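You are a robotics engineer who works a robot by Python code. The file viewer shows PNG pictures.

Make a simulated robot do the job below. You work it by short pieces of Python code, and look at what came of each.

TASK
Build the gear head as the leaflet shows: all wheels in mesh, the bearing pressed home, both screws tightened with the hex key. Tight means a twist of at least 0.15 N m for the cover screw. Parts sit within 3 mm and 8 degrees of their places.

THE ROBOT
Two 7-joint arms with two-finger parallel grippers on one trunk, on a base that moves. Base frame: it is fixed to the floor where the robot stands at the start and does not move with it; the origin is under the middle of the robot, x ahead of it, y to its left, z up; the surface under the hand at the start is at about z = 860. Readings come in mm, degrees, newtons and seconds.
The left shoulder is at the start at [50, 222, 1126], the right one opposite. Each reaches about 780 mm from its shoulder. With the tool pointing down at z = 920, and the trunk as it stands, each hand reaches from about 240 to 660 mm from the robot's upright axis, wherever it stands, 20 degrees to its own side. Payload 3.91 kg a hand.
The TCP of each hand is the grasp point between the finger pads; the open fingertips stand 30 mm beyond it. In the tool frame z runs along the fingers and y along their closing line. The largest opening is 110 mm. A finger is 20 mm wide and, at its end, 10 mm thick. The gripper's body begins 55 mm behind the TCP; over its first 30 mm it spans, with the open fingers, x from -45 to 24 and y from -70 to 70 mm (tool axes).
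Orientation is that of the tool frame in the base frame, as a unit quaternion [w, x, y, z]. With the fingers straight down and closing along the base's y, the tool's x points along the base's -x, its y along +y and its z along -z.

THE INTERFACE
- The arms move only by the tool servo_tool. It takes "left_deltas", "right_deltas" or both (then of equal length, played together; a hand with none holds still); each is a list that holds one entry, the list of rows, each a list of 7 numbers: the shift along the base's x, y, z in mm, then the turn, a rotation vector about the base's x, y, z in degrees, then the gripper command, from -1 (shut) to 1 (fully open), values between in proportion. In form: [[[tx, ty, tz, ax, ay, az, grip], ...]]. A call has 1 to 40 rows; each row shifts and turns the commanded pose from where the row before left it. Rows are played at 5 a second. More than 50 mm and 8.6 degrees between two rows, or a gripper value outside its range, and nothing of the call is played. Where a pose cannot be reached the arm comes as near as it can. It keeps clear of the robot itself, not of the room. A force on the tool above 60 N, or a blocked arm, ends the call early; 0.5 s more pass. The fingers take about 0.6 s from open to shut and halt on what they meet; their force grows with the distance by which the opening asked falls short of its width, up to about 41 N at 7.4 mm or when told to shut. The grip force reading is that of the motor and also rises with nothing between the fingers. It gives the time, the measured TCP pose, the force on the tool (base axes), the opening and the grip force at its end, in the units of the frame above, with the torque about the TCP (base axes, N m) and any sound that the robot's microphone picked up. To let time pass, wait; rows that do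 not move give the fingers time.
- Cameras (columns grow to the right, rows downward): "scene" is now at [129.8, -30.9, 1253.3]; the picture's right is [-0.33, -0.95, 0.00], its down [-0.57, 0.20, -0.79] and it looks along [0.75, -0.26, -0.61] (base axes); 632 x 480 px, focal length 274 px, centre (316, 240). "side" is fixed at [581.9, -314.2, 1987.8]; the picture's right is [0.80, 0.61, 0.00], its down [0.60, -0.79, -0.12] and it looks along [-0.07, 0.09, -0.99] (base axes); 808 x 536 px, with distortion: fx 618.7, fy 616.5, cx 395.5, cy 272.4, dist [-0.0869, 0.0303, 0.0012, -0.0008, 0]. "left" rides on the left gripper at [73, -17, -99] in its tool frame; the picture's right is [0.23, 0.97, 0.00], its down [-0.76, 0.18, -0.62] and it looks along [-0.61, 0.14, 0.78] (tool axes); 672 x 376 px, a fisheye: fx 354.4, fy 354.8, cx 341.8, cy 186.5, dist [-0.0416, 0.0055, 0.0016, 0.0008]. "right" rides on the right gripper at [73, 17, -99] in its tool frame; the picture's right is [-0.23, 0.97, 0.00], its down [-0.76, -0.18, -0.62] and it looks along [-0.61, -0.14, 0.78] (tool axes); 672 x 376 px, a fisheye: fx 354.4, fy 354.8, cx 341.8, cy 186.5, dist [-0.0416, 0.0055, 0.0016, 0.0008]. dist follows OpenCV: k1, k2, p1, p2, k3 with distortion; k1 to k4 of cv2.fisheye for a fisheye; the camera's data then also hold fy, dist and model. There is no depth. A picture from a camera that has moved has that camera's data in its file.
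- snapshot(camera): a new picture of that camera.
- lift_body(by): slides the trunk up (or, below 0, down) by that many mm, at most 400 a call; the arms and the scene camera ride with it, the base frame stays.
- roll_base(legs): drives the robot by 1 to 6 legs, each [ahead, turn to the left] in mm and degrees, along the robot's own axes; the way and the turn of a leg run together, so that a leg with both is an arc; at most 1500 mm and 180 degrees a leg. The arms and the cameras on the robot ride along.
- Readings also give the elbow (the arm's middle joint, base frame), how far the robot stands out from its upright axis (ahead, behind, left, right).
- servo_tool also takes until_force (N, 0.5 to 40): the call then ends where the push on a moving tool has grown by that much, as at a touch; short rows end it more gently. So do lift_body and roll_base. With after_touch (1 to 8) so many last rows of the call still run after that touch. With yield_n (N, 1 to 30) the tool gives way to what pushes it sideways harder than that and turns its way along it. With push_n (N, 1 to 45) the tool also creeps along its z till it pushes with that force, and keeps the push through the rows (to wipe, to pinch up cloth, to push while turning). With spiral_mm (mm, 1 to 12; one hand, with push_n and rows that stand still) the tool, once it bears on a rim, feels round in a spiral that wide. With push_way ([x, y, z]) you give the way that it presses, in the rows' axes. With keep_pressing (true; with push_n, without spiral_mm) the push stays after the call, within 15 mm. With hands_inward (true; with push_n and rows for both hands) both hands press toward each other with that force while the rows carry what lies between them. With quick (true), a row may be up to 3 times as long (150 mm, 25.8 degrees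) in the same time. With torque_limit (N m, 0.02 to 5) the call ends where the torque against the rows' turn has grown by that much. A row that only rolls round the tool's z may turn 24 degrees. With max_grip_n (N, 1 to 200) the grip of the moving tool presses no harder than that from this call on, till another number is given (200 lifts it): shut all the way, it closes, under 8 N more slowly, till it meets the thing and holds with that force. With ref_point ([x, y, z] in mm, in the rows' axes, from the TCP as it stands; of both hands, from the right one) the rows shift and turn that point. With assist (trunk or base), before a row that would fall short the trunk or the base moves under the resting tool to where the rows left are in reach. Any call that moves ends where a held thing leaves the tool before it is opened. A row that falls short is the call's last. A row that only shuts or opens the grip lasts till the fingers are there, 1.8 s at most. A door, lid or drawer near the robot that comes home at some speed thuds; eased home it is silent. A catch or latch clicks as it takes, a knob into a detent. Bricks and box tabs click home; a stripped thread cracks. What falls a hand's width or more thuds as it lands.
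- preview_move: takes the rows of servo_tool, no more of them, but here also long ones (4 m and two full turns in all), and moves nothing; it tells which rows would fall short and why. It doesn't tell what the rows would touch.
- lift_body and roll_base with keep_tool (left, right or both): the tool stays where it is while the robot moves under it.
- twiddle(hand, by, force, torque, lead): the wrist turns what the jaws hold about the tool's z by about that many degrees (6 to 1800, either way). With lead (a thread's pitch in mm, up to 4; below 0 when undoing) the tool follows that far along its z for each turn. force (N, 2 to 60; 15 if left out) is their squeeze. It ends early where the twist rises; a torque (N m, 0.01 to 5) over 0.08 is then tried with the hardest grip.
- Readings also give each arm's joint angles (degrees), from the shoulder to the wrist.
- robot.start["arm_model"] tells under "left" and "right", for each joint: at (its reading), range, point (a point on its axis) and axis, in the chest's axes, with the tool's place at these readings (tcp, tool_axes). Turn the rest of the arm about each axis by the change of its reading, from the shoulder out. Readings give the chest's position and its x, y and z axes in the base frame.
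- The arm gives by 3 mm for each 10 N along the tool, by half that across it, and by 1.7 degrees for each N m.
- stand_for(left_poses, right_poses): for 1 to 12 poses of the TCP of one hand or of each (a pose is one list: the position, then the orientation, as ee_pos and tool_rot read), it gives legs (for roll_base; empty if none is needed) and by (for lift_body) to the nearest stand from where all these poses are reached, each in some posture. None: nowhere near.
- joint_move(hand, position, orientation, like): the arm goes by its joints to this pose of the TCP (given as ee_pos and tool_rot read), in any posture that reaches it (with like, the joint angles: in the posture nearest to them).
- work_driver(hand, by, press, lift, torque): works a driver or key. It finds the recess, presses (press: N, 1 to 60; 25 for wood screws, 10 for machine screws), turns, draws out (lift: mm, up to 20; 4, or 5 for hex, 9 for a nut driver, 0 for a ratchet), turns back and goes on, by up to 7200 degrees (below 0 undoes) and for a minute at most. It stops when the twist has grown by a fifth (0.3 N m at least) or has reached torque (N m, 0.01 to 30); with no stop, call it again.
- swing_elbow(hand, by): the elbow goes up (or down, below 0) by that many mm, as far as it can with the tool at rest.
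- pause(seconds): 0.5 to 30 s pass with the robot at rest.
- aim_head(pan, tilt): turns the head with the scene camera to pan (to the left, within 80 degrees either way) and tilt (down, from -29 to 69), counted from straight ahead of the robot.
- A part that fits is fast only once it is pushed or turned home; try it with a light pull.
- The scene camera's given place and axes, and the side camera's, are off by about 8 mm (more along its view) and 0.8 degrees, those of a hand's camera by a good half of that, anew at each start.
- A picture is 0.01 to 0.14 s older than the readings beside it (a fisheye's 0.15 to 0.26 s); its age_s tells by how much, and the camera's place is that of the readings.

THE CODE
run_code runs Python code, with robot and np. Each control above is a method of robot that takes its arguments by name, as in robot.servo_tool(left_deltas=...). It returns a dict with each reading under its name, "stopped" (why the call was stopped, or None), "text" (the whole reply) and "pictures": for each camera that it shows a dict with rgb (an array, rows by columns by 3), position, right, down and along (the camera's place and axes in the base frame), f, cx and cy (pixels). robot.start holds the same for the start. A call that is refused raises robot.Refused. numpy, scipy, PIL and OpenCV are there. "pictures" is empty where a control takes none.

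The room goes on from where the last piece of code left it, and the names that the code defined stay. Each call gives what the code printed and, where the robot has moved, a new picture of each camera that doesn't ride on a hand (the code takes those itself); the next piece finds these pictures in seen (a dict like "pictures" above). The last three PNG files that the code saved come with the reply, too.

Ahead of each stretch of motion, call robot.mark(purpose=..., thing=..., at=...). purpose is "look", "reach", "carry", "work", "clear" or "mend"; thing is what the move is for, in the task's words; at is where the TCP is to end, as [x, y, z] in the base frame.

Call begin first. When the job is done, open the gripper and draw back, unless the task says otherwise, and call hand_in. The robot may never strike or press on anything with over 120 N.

Request:
begin()

```text
The code runs in /workdir/runs/start0.
clock: 0.0
left_ee_pos: [450.7, 17.3, 1138.5]
left_tool_rot: [0.0, 0.0, 1.0, 0.001]
left_wrist_force: [-0.2, -0.3, -0.3]
left_wrist_torque: [-0.01, 0.0, 0.0]
left_opening: 110.0
left_gripper_force: 0.0
left_joint angles: [106.9, 10.3, -74.8, 73.5, 101.7, -111.7, 67.7]
left_elbow: [329.2, 258.3, 1219.5]
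right_ee_pos: [340.7, -288.0, 1236.0]
right_tool_rot: [0.0, 0.0, 1.0, 0.0]
right_wrist_force: [0.5, -1.4, -0.5]
right_wrist_torque: [-0.01, -0.01, 0.0]
right_opening: 109.9
right_gripper_force: 0.1
right_joint angles: [-10.3, 134.1, 41.2, 95.4, -42.3, 105.3, -147.0]
right_elbow: [102.0, -426.9, 1334.7]
trunk travel left (down, up): [-368.0, 115.0]
robot x, y, heading: [-3.1, -1.3, 0.0]
stands out: [496.0, 293.0, 325.0, 501.0]
chest position: [-0.2, 0.9, 1125.8]
chest axes: [[1.0, 0.0, 0.0], [0.0, 1.0, 0.0], [0.0, 0.0, 1.0]]
head pan, tilt: [-19.0, 37.4]
at 0 s; pictures: scene, side
```

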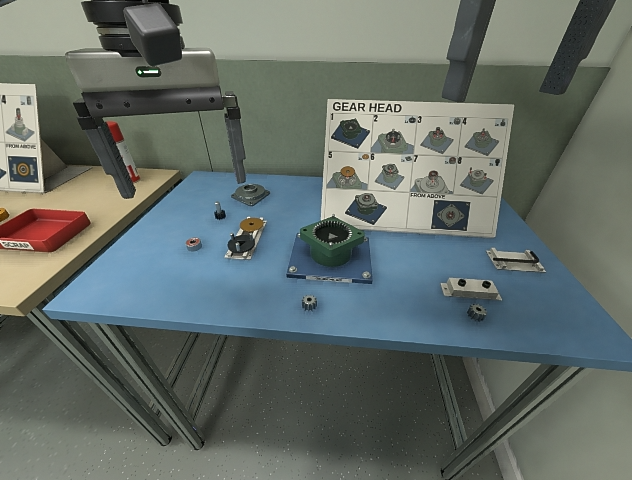

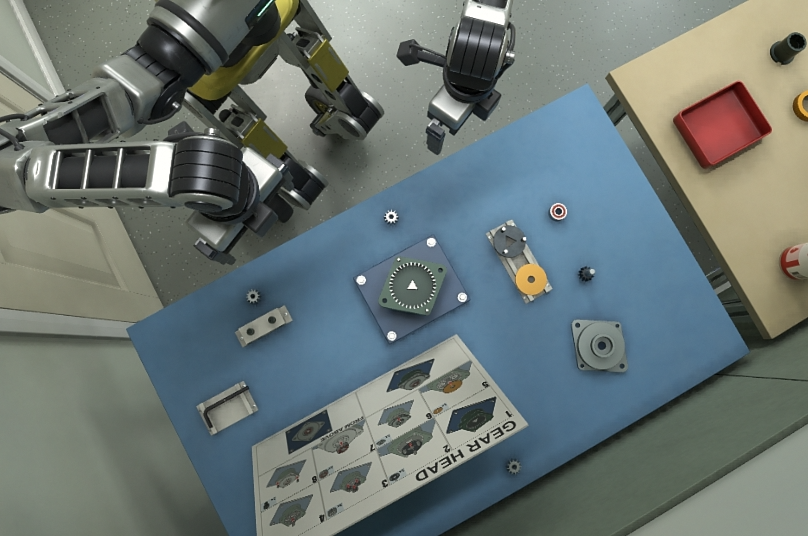

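```python
from PIL import Image
import cv2, os
print(robot.start.keys())
print(robot.start['text'])
print(robot.start['arm_model'])
P=robot.start['pictures']
for k in P: print(k,{a:b for a,b in P[k].items() if a!='rgb'})
def save(img,name,scale=1,box=None):
    im=Image.fromarray(img)
    if box: im=im.crop(box)
    if scale!=1: im=im.resize((int(im.width*scale),int(im.height*scale)),Image.LANCZOS)
    im.save(name)
save(P['scene']['rgb'],'a.png',6,(315,90,525,245))
for h in ['left','right']:
    r=robot.snapshot(camera=h)
    print(r['text'])
    p=r['pictures'][h]
    print({a:b for a,b in p.items() if a!='rgb'})
    save(p['rgb'],h+'.png',2)
```

```text
dict_keys(['stopped', 'text', 'clock', 'left_ee_pos', 'left_tool_rot', 'left_wrist_force', 'left_wrist_torque', 'left_opening', 'left_gripper_force', 'left_joint angles', 'left_elbow', 'right_ee_pos', 'right_tool_rot', 'right_wrist_force', 'right_wrist_torque', 'right_opening', 'right_gripper_force', 'right_joint angles', 'right_elbow', 'trunk travel left (down, up)', 'robot x, y, heading', 'stands out', 'chest position', 'chest axes', 'head pan, tilt', 'pictures', 'arm_model'])
clock: 0.0
left_ee_pos: [450.7, 17.3, 1138.5]
left_tool_rot: [0.0, 0.0, 1.0, 0.001]
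left_wrist_force: [-0.2, -0.3, -0.3]
left_wrist_torque: [-0.01, 0.0, 0.0]
left_opening: 110.0
left_gripper_force: 0.0
left_joint angles: [106.9, 10.3, -74.8, 73.5, 101.7, -111.7, 67.7]
left_elbow: [329.2, 258.3, 1219.5]
right_ee_pos: [340.7, -288.0, 1236.0]
right_tool_rot: [0.0, 0.0, 1.0, 0.0]
right_wrist_force: [0.5, -1.4, -0.5]
right_wrist_torque: [-0.01, -0.01, 0.0]
right_opening: 109.9
right_gripper_force: 0.1
right_joint angles: [-10.3, 134.1, 41.2, 95.4, -42.3, 105.3, -147.0]
right_elbow: [102.0, -426.9, 1334.7]
trunk travel left (down, up): [-368.0, 115.0]
robot x, y, heading: [-3.1, -1.3, 0.0]
stands out: [496.0, 293.0, 325.0, 501.0]
chest position: [-0.2, 0.9, 1125.8]
chest axes: [[1.0, 0.0, 0.0], [0.0, 1.0, 0.0], [0.0, 0.0, 1.0]]
head pan, tilt: [-19.0, 37.4]
{'left': {'at': [106.88, 10.33, -74.81, 73.47, 101.69, -111.7, 67.69], 'range': [[-66.0, 170.0], [-23.0, 147.0], [-147.0, 147.0], [2.0, 144.0], [-164.0, 164.0], [-115.0, 115.0], [-172.0, 172.0]], 'point': [[50.0, 157.8, 0.0], [50.0, 222.2, 0.0], [134.0, 238.2, 25.5], [331.9, 256.6, 91.0], [382.1, 186.3, 128.9], [451.3, 18.0, 201.3], [451.3, 18.0, 146.3]], 'axis': [[0.0, -1.0, 0.0], [-0.2904, 0.0, 0.9569], [-0.9414, -0.1793, -0.2857], [0.3252, -0.2578, -0.9098], [-0.3537, 0.8591, -0.3699], [-0.9247, -0.3807, -0.0001], [-0.0001, 0.0001, 1.0]], 'slides': [False, False, False, False, False, False, False], 'tcp': [451.4, 18.0, 11.3], 'tool_axes': [[-1.0, -0.0011, -0.0001], [-0.0011, 1.0, -0.0001], [0.0001, -0.0001, -1.0]]}, 'right': {'at': [-10.29, 134.13, 41.23, 95.42, -42.28, 105.35, -147.03], 'range': [[-66.0, 170.0], [-23.0, 147.0], [-147.0, 147.0], [2.0, 144.0], [-164.0, 164.0], [-115.0, 115.0], [-172.0, 172.0]], 'point': [[50.0, -157.8, 0.0], [50.0, -222.2, 0.0], [61.1, -286.3, 61.2], [103.5, -426.7, 210.5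], [182.1, -391.7, 249.2], [340.5, -289.0, 301.1], [340.5, -289.0, 246.1]], 'axis': [[0.0, -1.0, 0.0], [-0.9839, 0.0, 0.1786], [0.1244, -0.7177, 0.6851], [-0.5521, 0.5237, 0.6488], [0.809, 0.5247, 0.2649], [-0.5441, 0.839, 0.0001], [0.0001, 0.0002, -1.0]], 'slides': [False, False, False, False, False, False, False], 'tcp': [340.5, -288.9, 111.1], 'tool_axes': [[-1.0, 0.0001, -0.0001], [0.0001, 1.0, 0.0002], [0.0001, 0.0002, -1.0]]}}
scene {'position': array([ 129.8,  -30.9, 1253.3]), 'right': array([-0.3257, -0.9455,  0.    ]), 'down': array([-0.5743,  0.1979, -0.7944]), 'along': array([ 0.7511, -0.2588, -0.6074]), 'f': 273.8, 'cx': 316.0, 'cy': 240.0, 'age_s': 0.037}
right {'position': array([ 264.9, -270.8, 1335. ]), 'right': array([ 2.278e-01,  9.737e-01, -6.000e-04]), 'down': array([ 0.7619, -0.1779,  0.6227]), 'along': array([ 0.6062, -0.1423, -0.7824]), 'f': 354.4, 'cx': 341.8, 'cy': 186.5, 'fy': 354.8, 'dist': array([-0.0416,  0.0055,  0.0016,  0.0008]), 'model': 'fisheye', 'age_s': 0.183}
left {'position': array([ 3.7720e+02, -5.0000e-01,  1.2351e+03]), 'right': array([-2.285e-01,  9.736e-01, -3.000e-04]), 'down': array([0.7613, 0.1789, 0.6232]), 'along': array([ 0.6067,  0.1421, -0.7821]), 'f': 354.4, 'cx': 341.8, 'cy': 186.5, 'fy': 354.8, 'dist': array([-0.0416,  0.0055,  0.0016,  0.0008]), 'model': 'fisheye', 'age_s': 0.201}
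side {'position': array([ 581.9, -314.2, 1987.8]), 'right': array([0.7957, 0.6057, 0.    ]), 'down': array([ 0.6013, -0.79  , -0.1193]), 'along': array([-0.0722,  0.0949, -0.9929]), 'f': 618.7, 'cx': 395.5, 'cy': 272.4, 'fy': 616.5, 'dist': array([-0.0869,  0.0303,  0.0012, -0.0008,  0.    ]), 'model': 'radial', 'age_s': 0.06}
taken
{'position': array([ 3.7720e+02, -5.0000e-01,  1.2351e+03]), 'right': array([-2.285e-01,  9.736e-01, -3.000e-04]), 'down': array([0.7613, 0.1789, 0.6232]), 'along': array([ 0.6067,  0.1421, -0.7821]), 'f': 354.4, 'cx': 341.8, 'cy': 186.5, 'fy': 354.8, 'dist': array([-0.0416,  0.0055,  0.0016,  0.0008]), 'model': 'fisheye', 'age_s': 0.201}
taken
{'position': array([ 264.9, -270.8, 1335. ]), 'right': array([ 2.278e-01,  9.737e-01, -6.000e-04]), 'down': array([ 0.7619, -0.1779,  0.6227]), 'along': array([ 0.6062, -0.1423, -0.7824]), 'f': 354.4, 'cx': 341.8, 'cy': 186.5, 'fy': 354.8, 'dist': array([-0.0416,  0.0055,  0.0016,  0.0008]), 'model': 'fisheye', 'age_s': 0.183}
at 0 s; pictures: a.png, left.png, right.png
```

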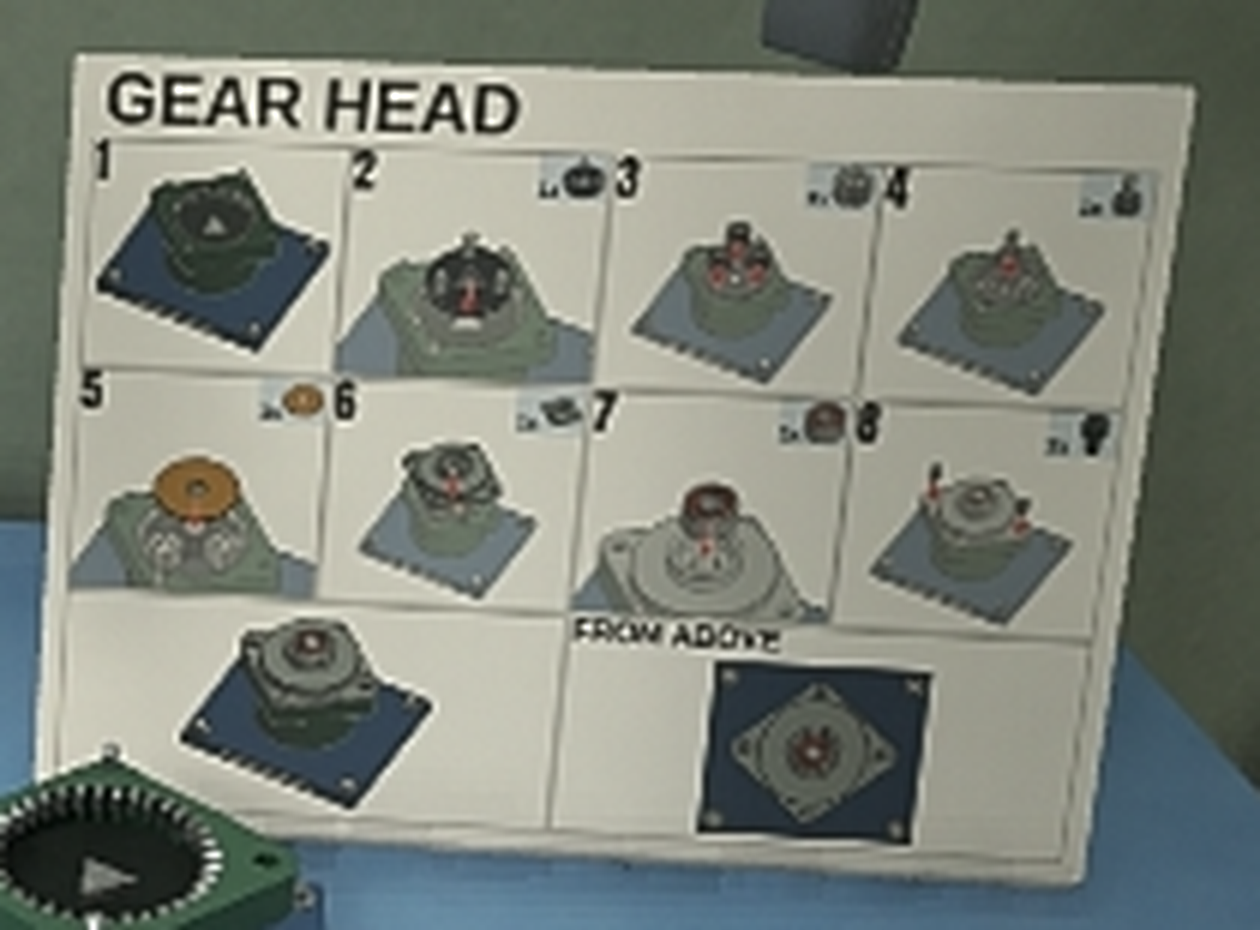

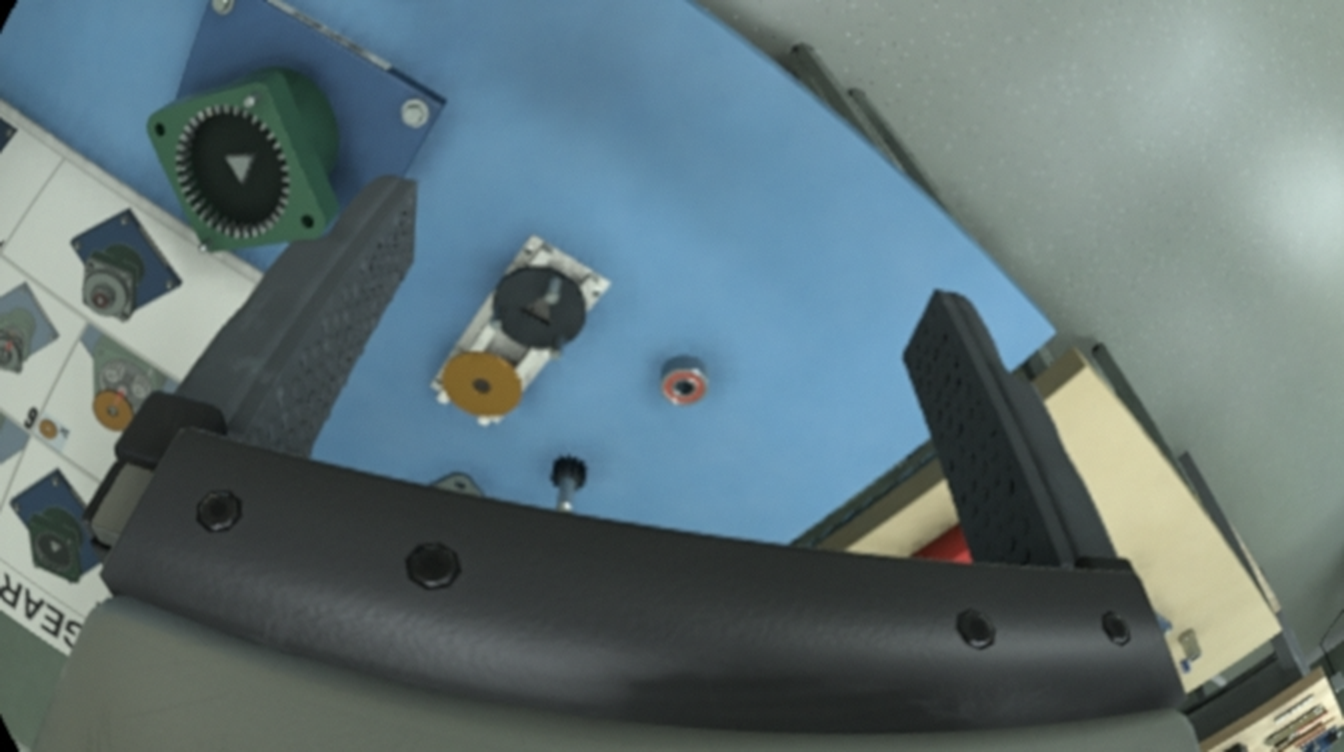

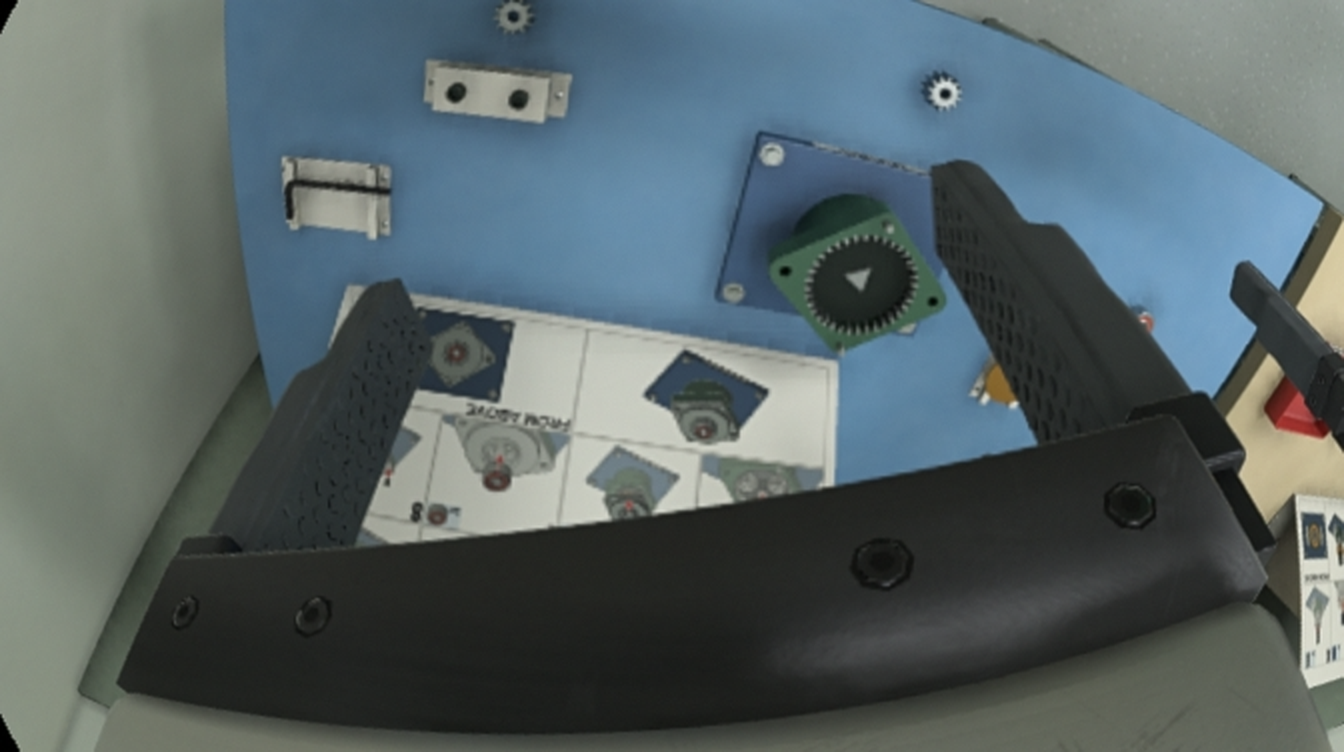

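```python
def avg(cam,n=8):
    ims=[]
    for i in range(n):
        r=robot.snapshot(camera=cam); p=r['pictures'][cam]; ims.append(p['rgb'].astype(float))
    p=dict(p); p['rgb']=np.clip(np.mean(ims,0)+.5,0,255).astype(np.uint8)
    return p
S0=avg('side'); C0=avg('scene'); L0=avg('left'); R0=avg('right')
print(robot.snapshot(camera='side')['text'])
save(S0['rgb'][::-1,::-1].copy(),'a.png',5,(808-540,0,808-240,536-325))
save(S0['rgb'],'b.png',5,(340,190,640,390))
save(S0['rgb'],'c.png',7,(180,270,320,450))
```

```text
taken
at 0 s; pictures: a.png, b.png, c.png
```

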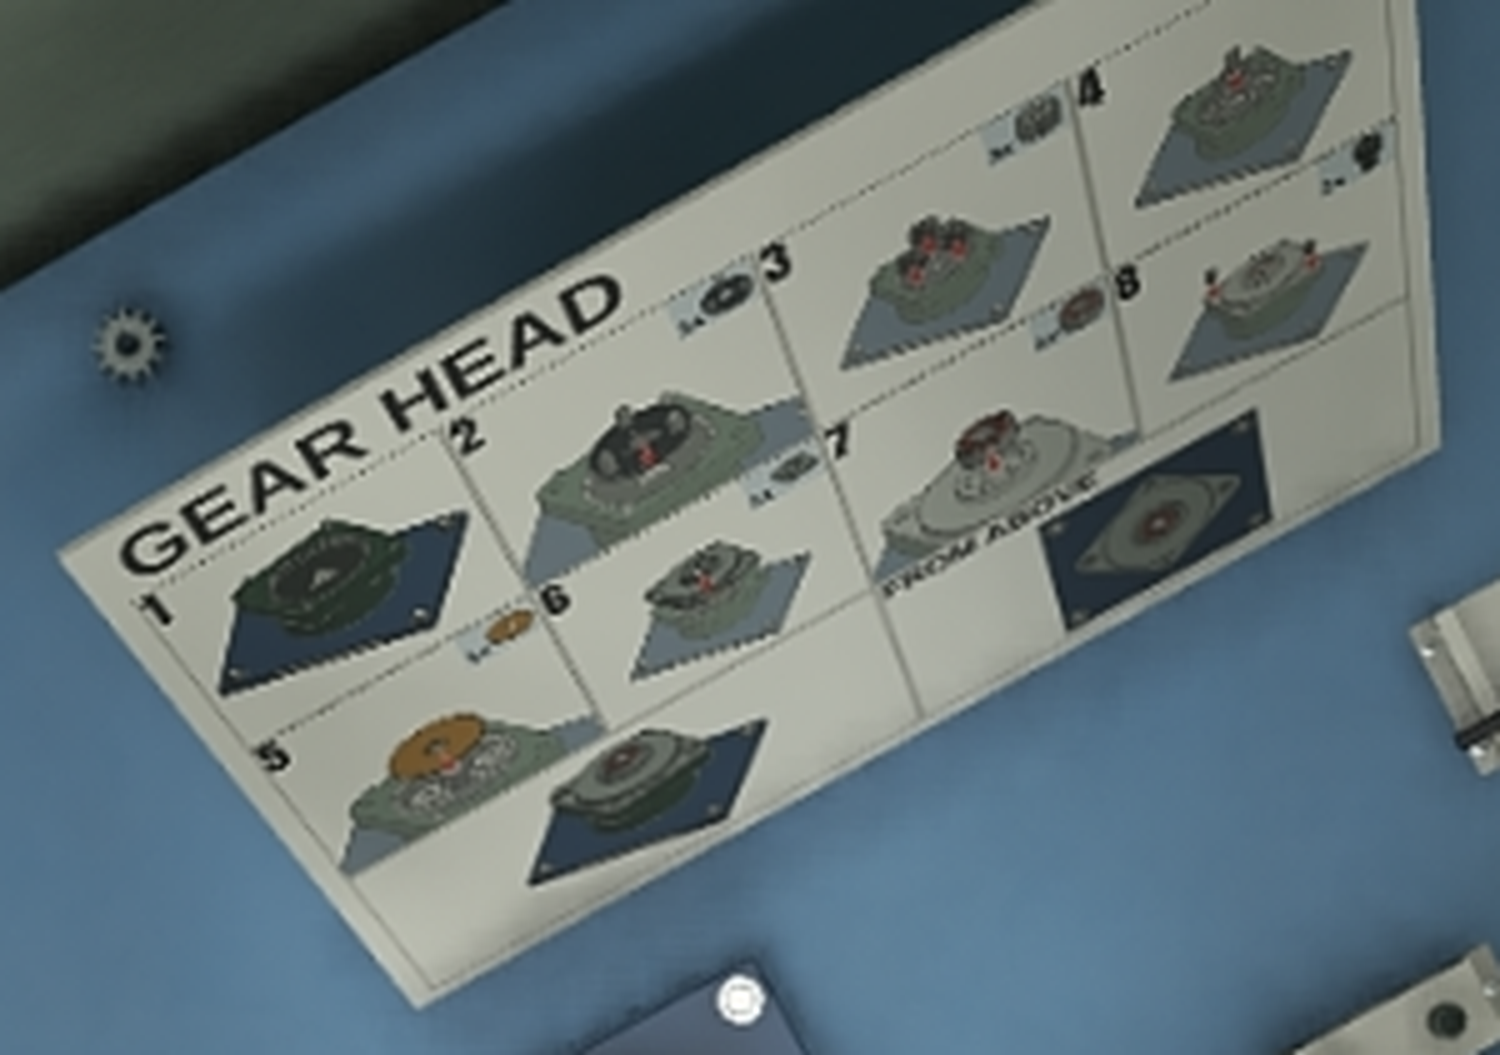

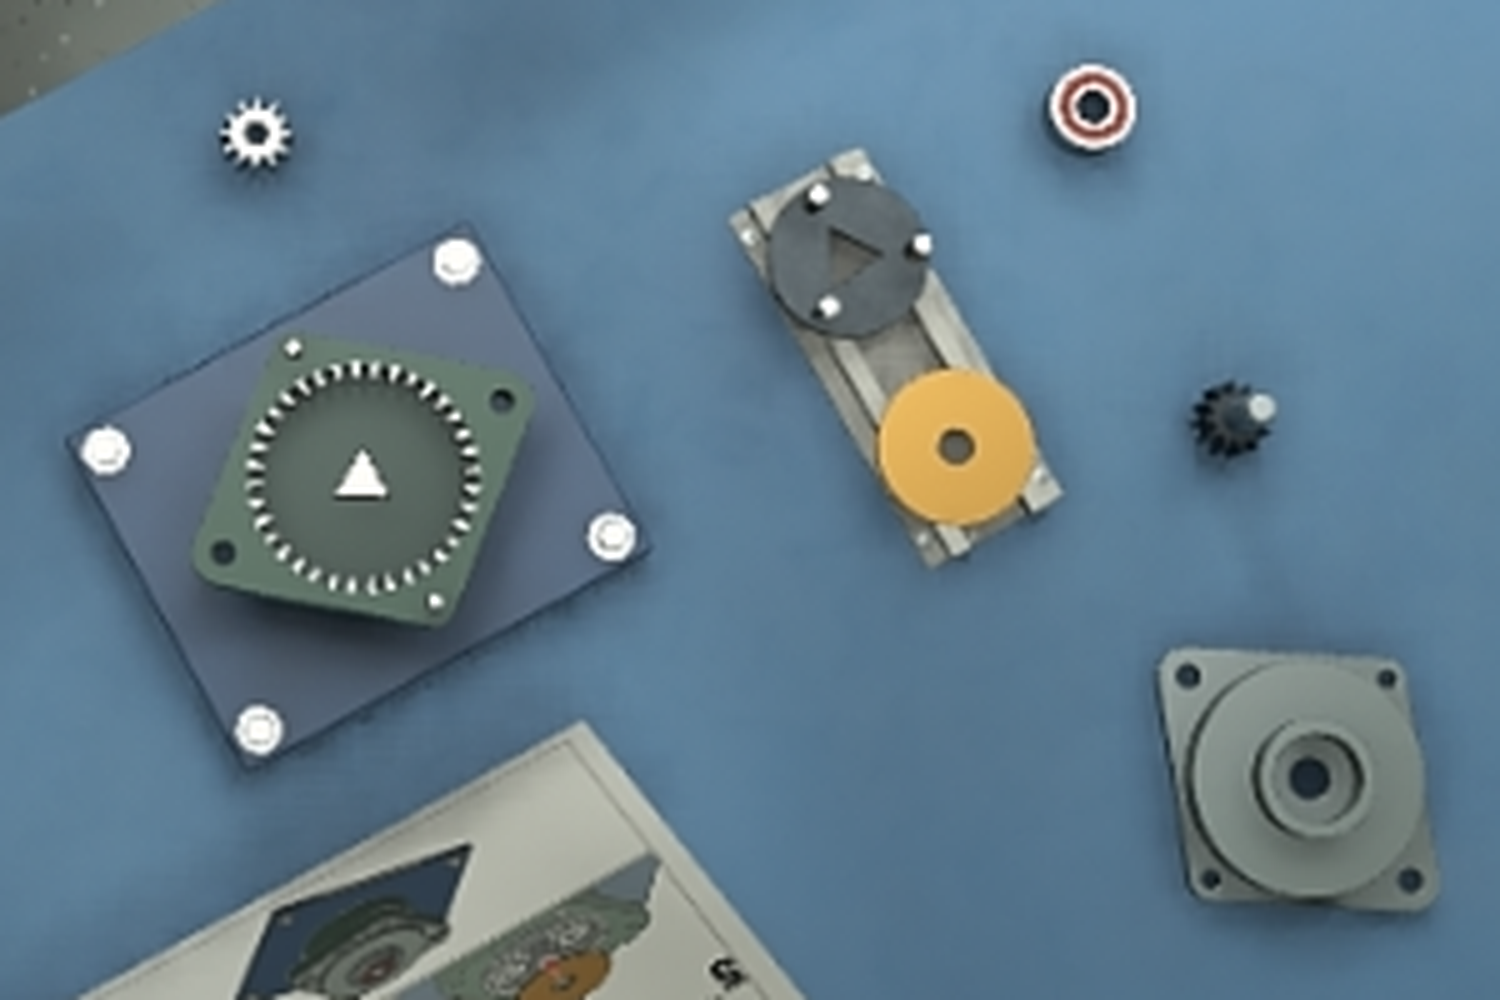

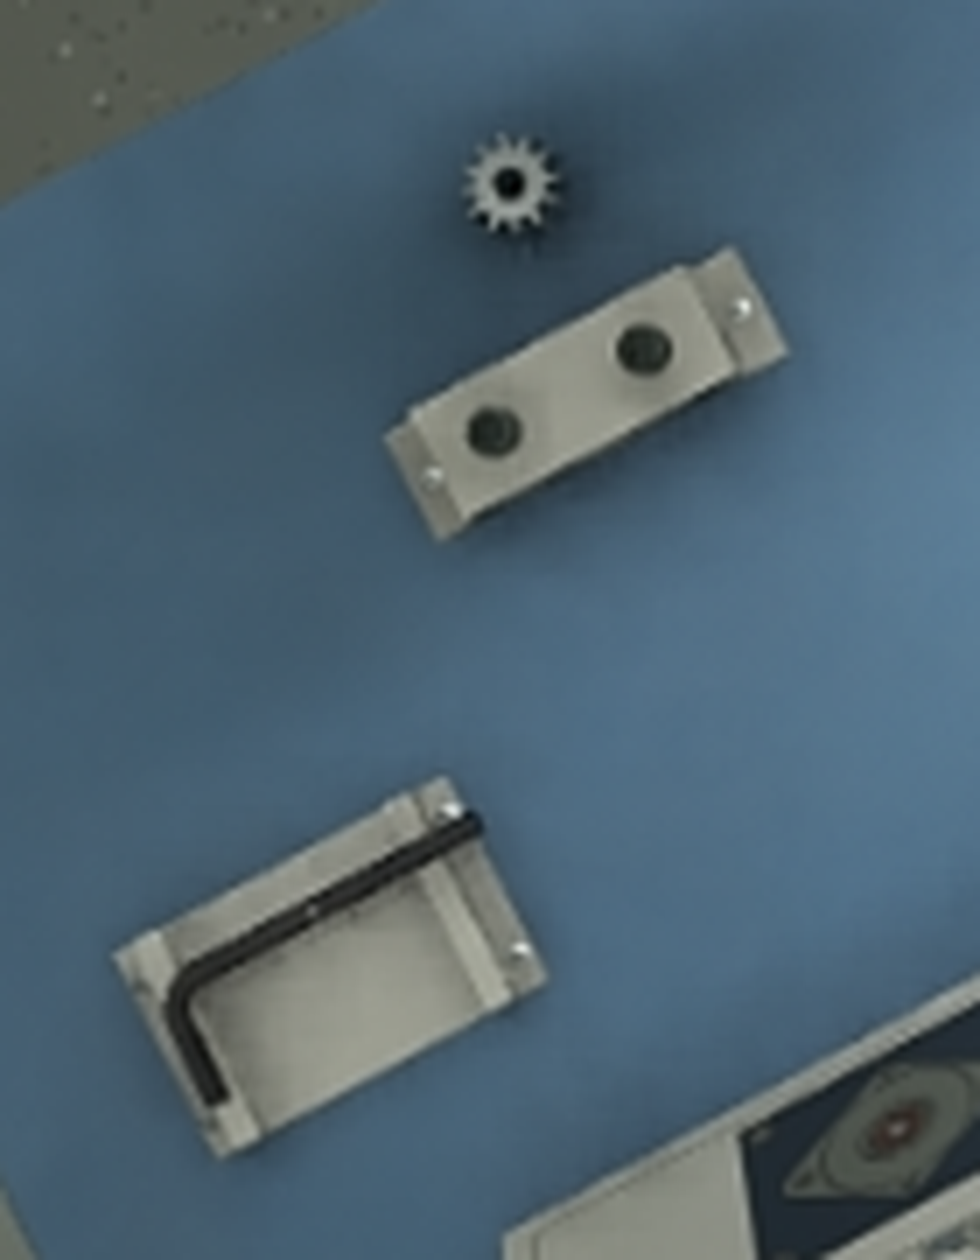

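```python
save(C0['rgb'],'a.png',7,(175,175,385,320))
save(C0['rgb'],'b.png',10,(430,235,560,330))
save(L0['rgb'],'c.png',5,(60,0,370,270))
```

```text
at 0 s; pictures: a.png, b.png, c.png
```

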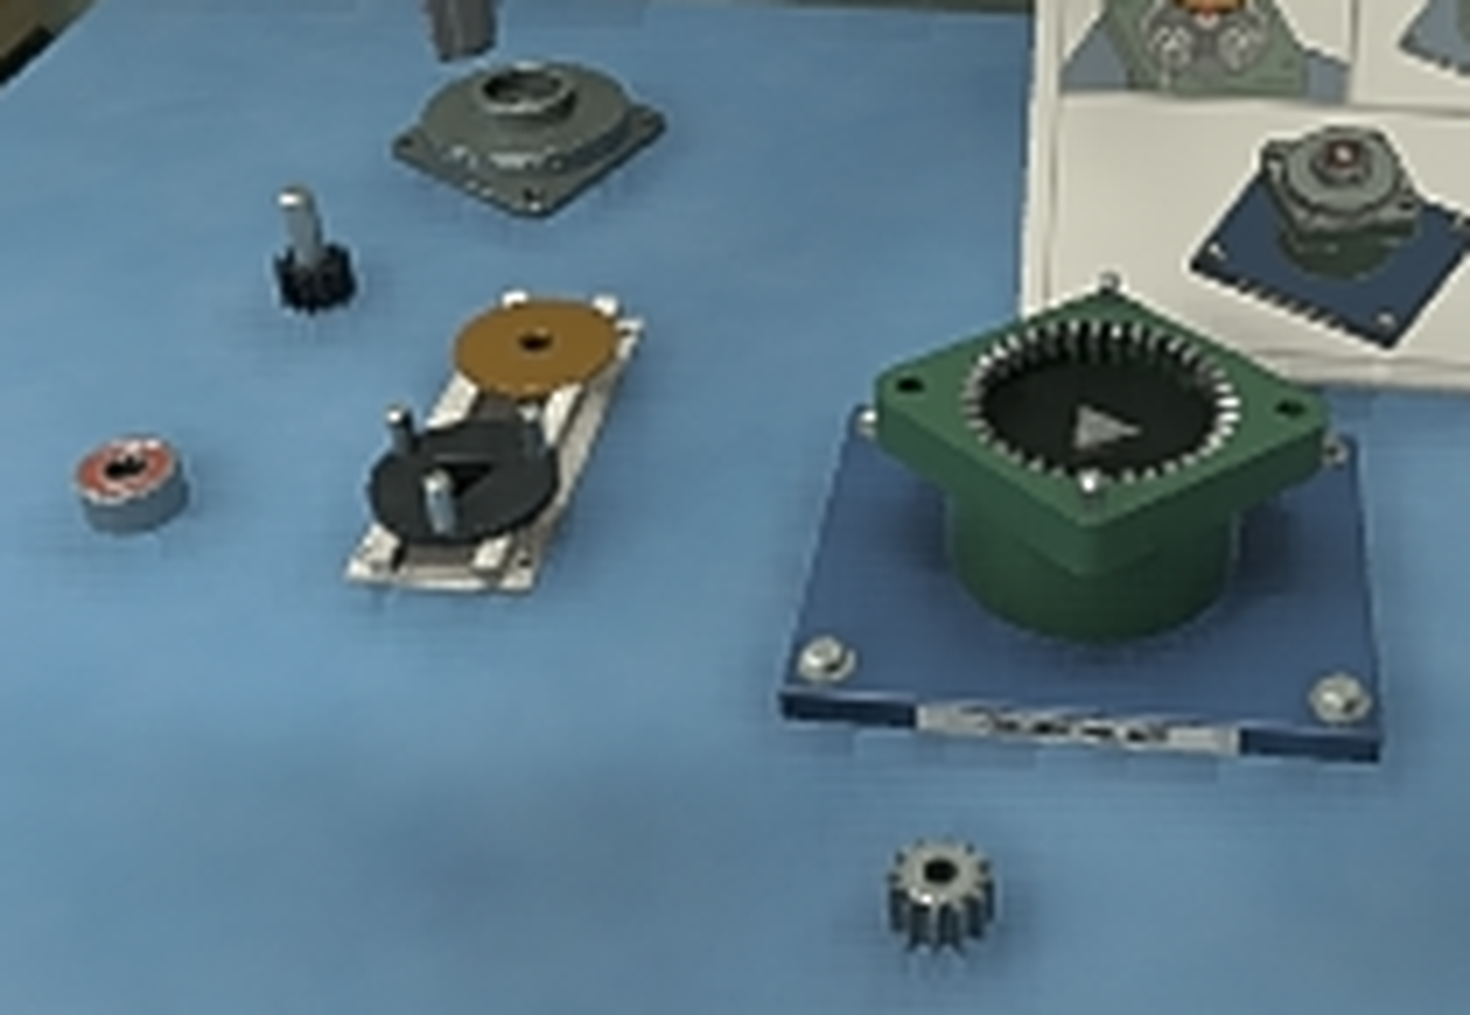

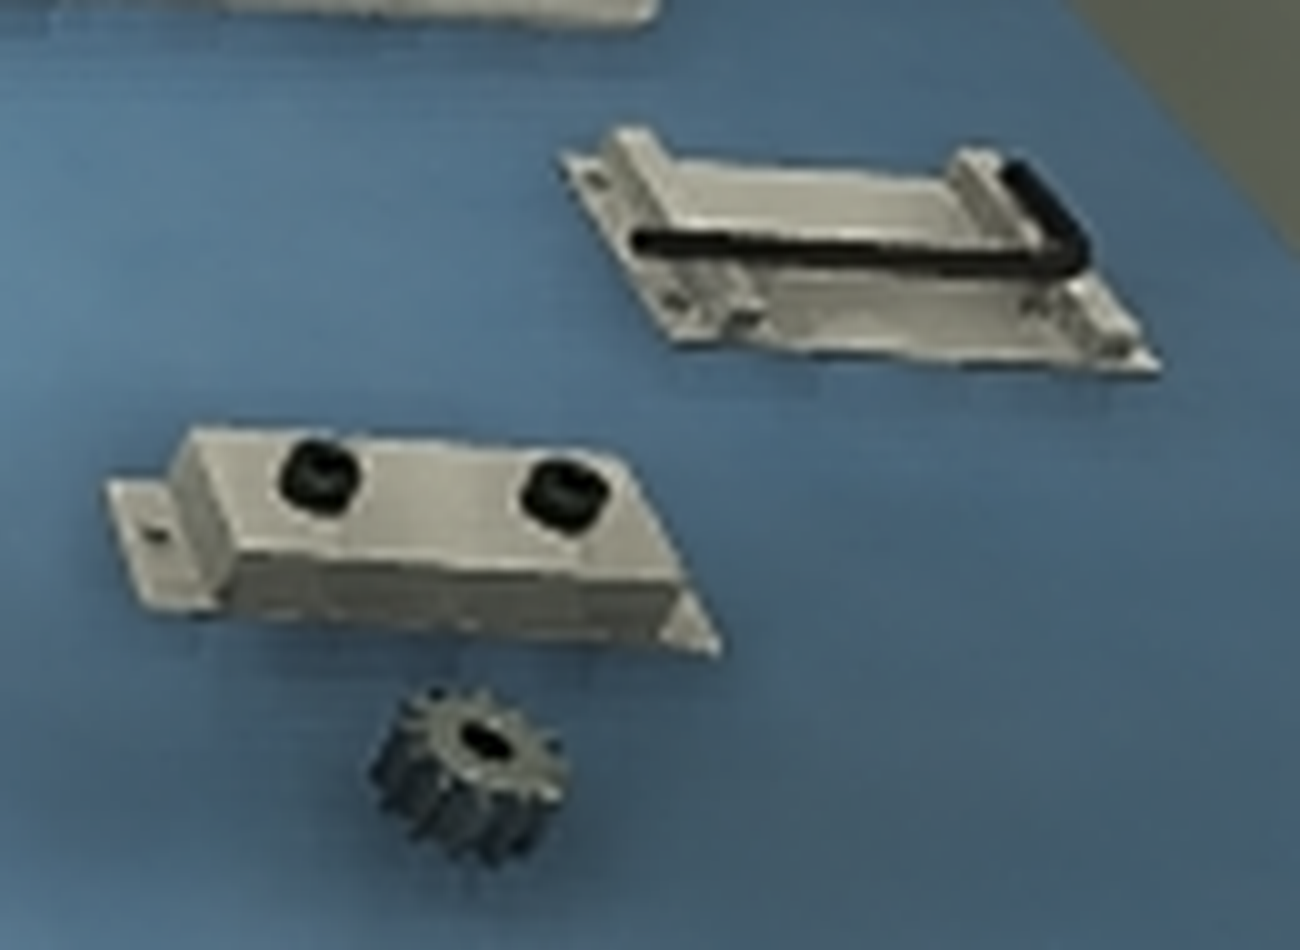

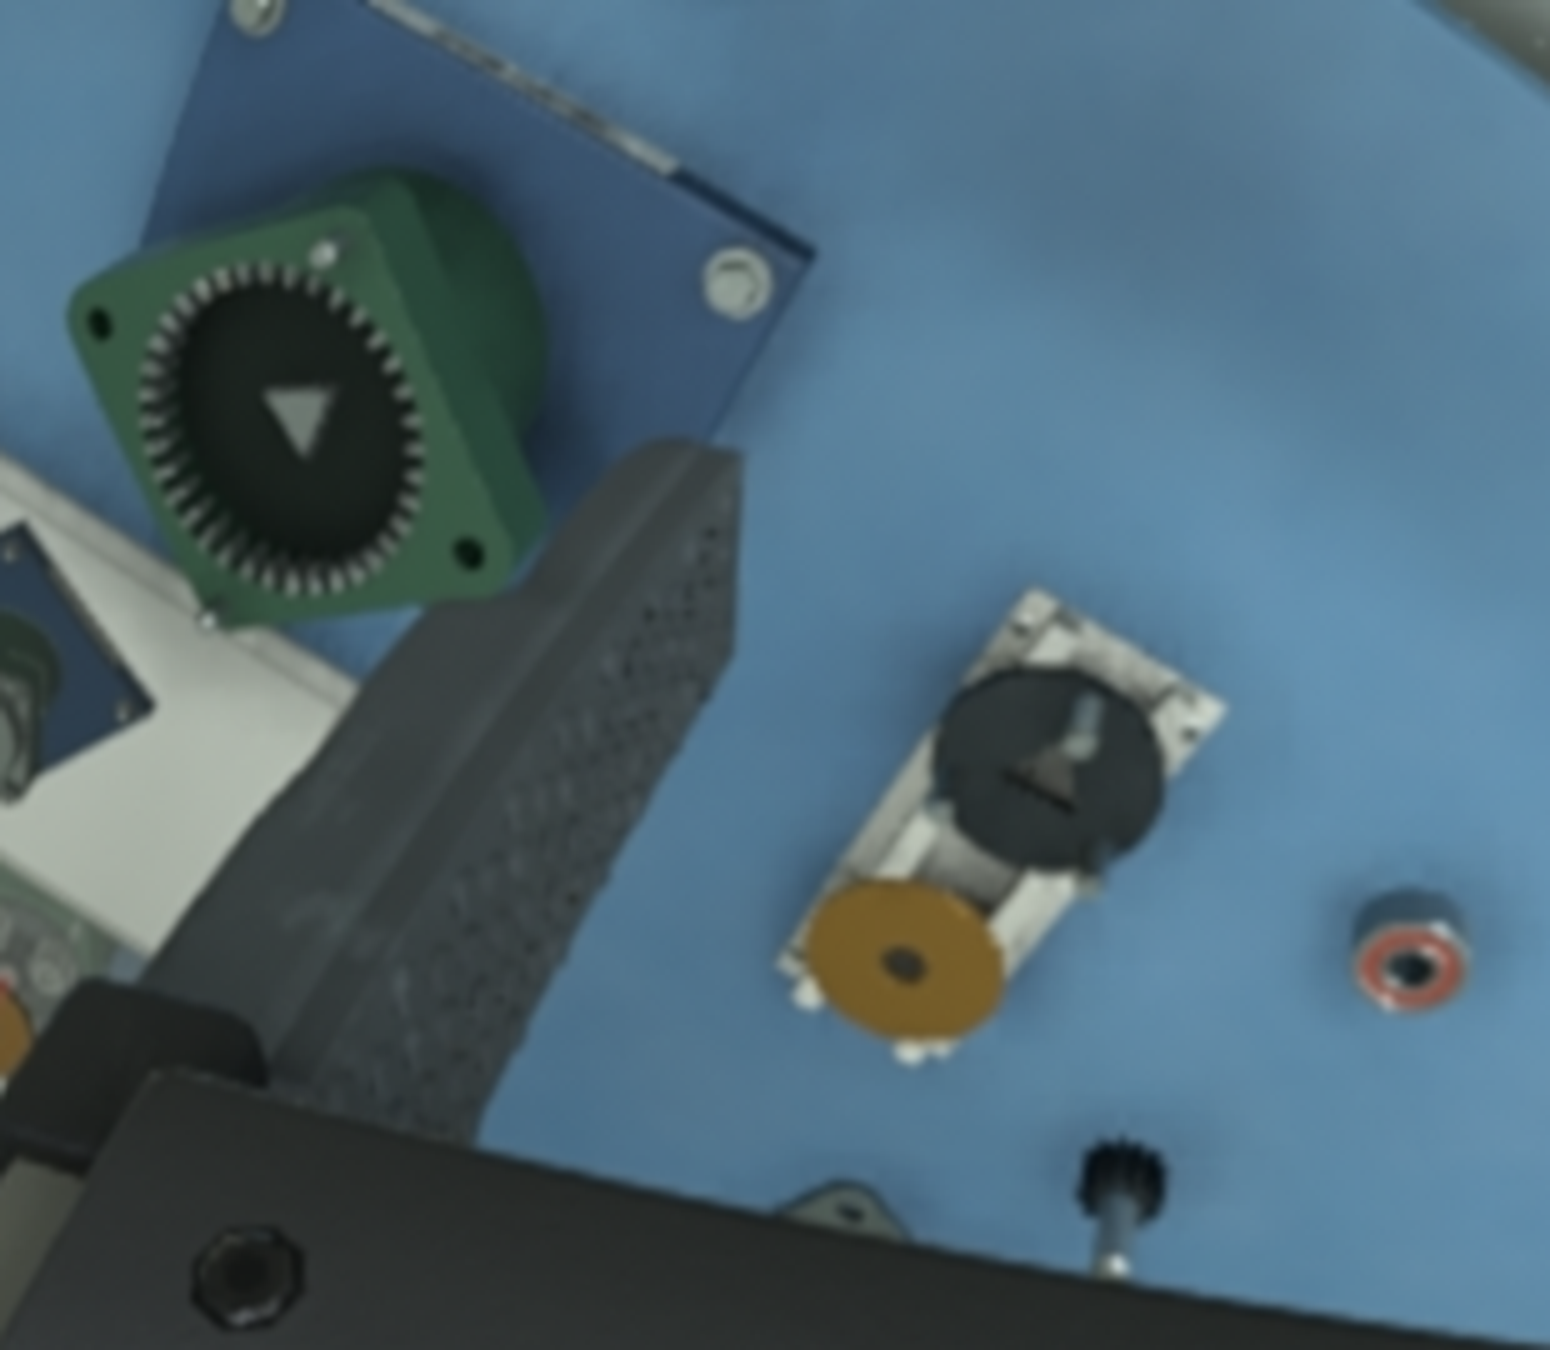

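```python
save(R0['rgb'],'a.png',8,(345,25,505,190))
save(R0['rgb'],'b.png',8,(130,0,300,130))
```

```text
at 0 s; pictures: a.png, b.png
```

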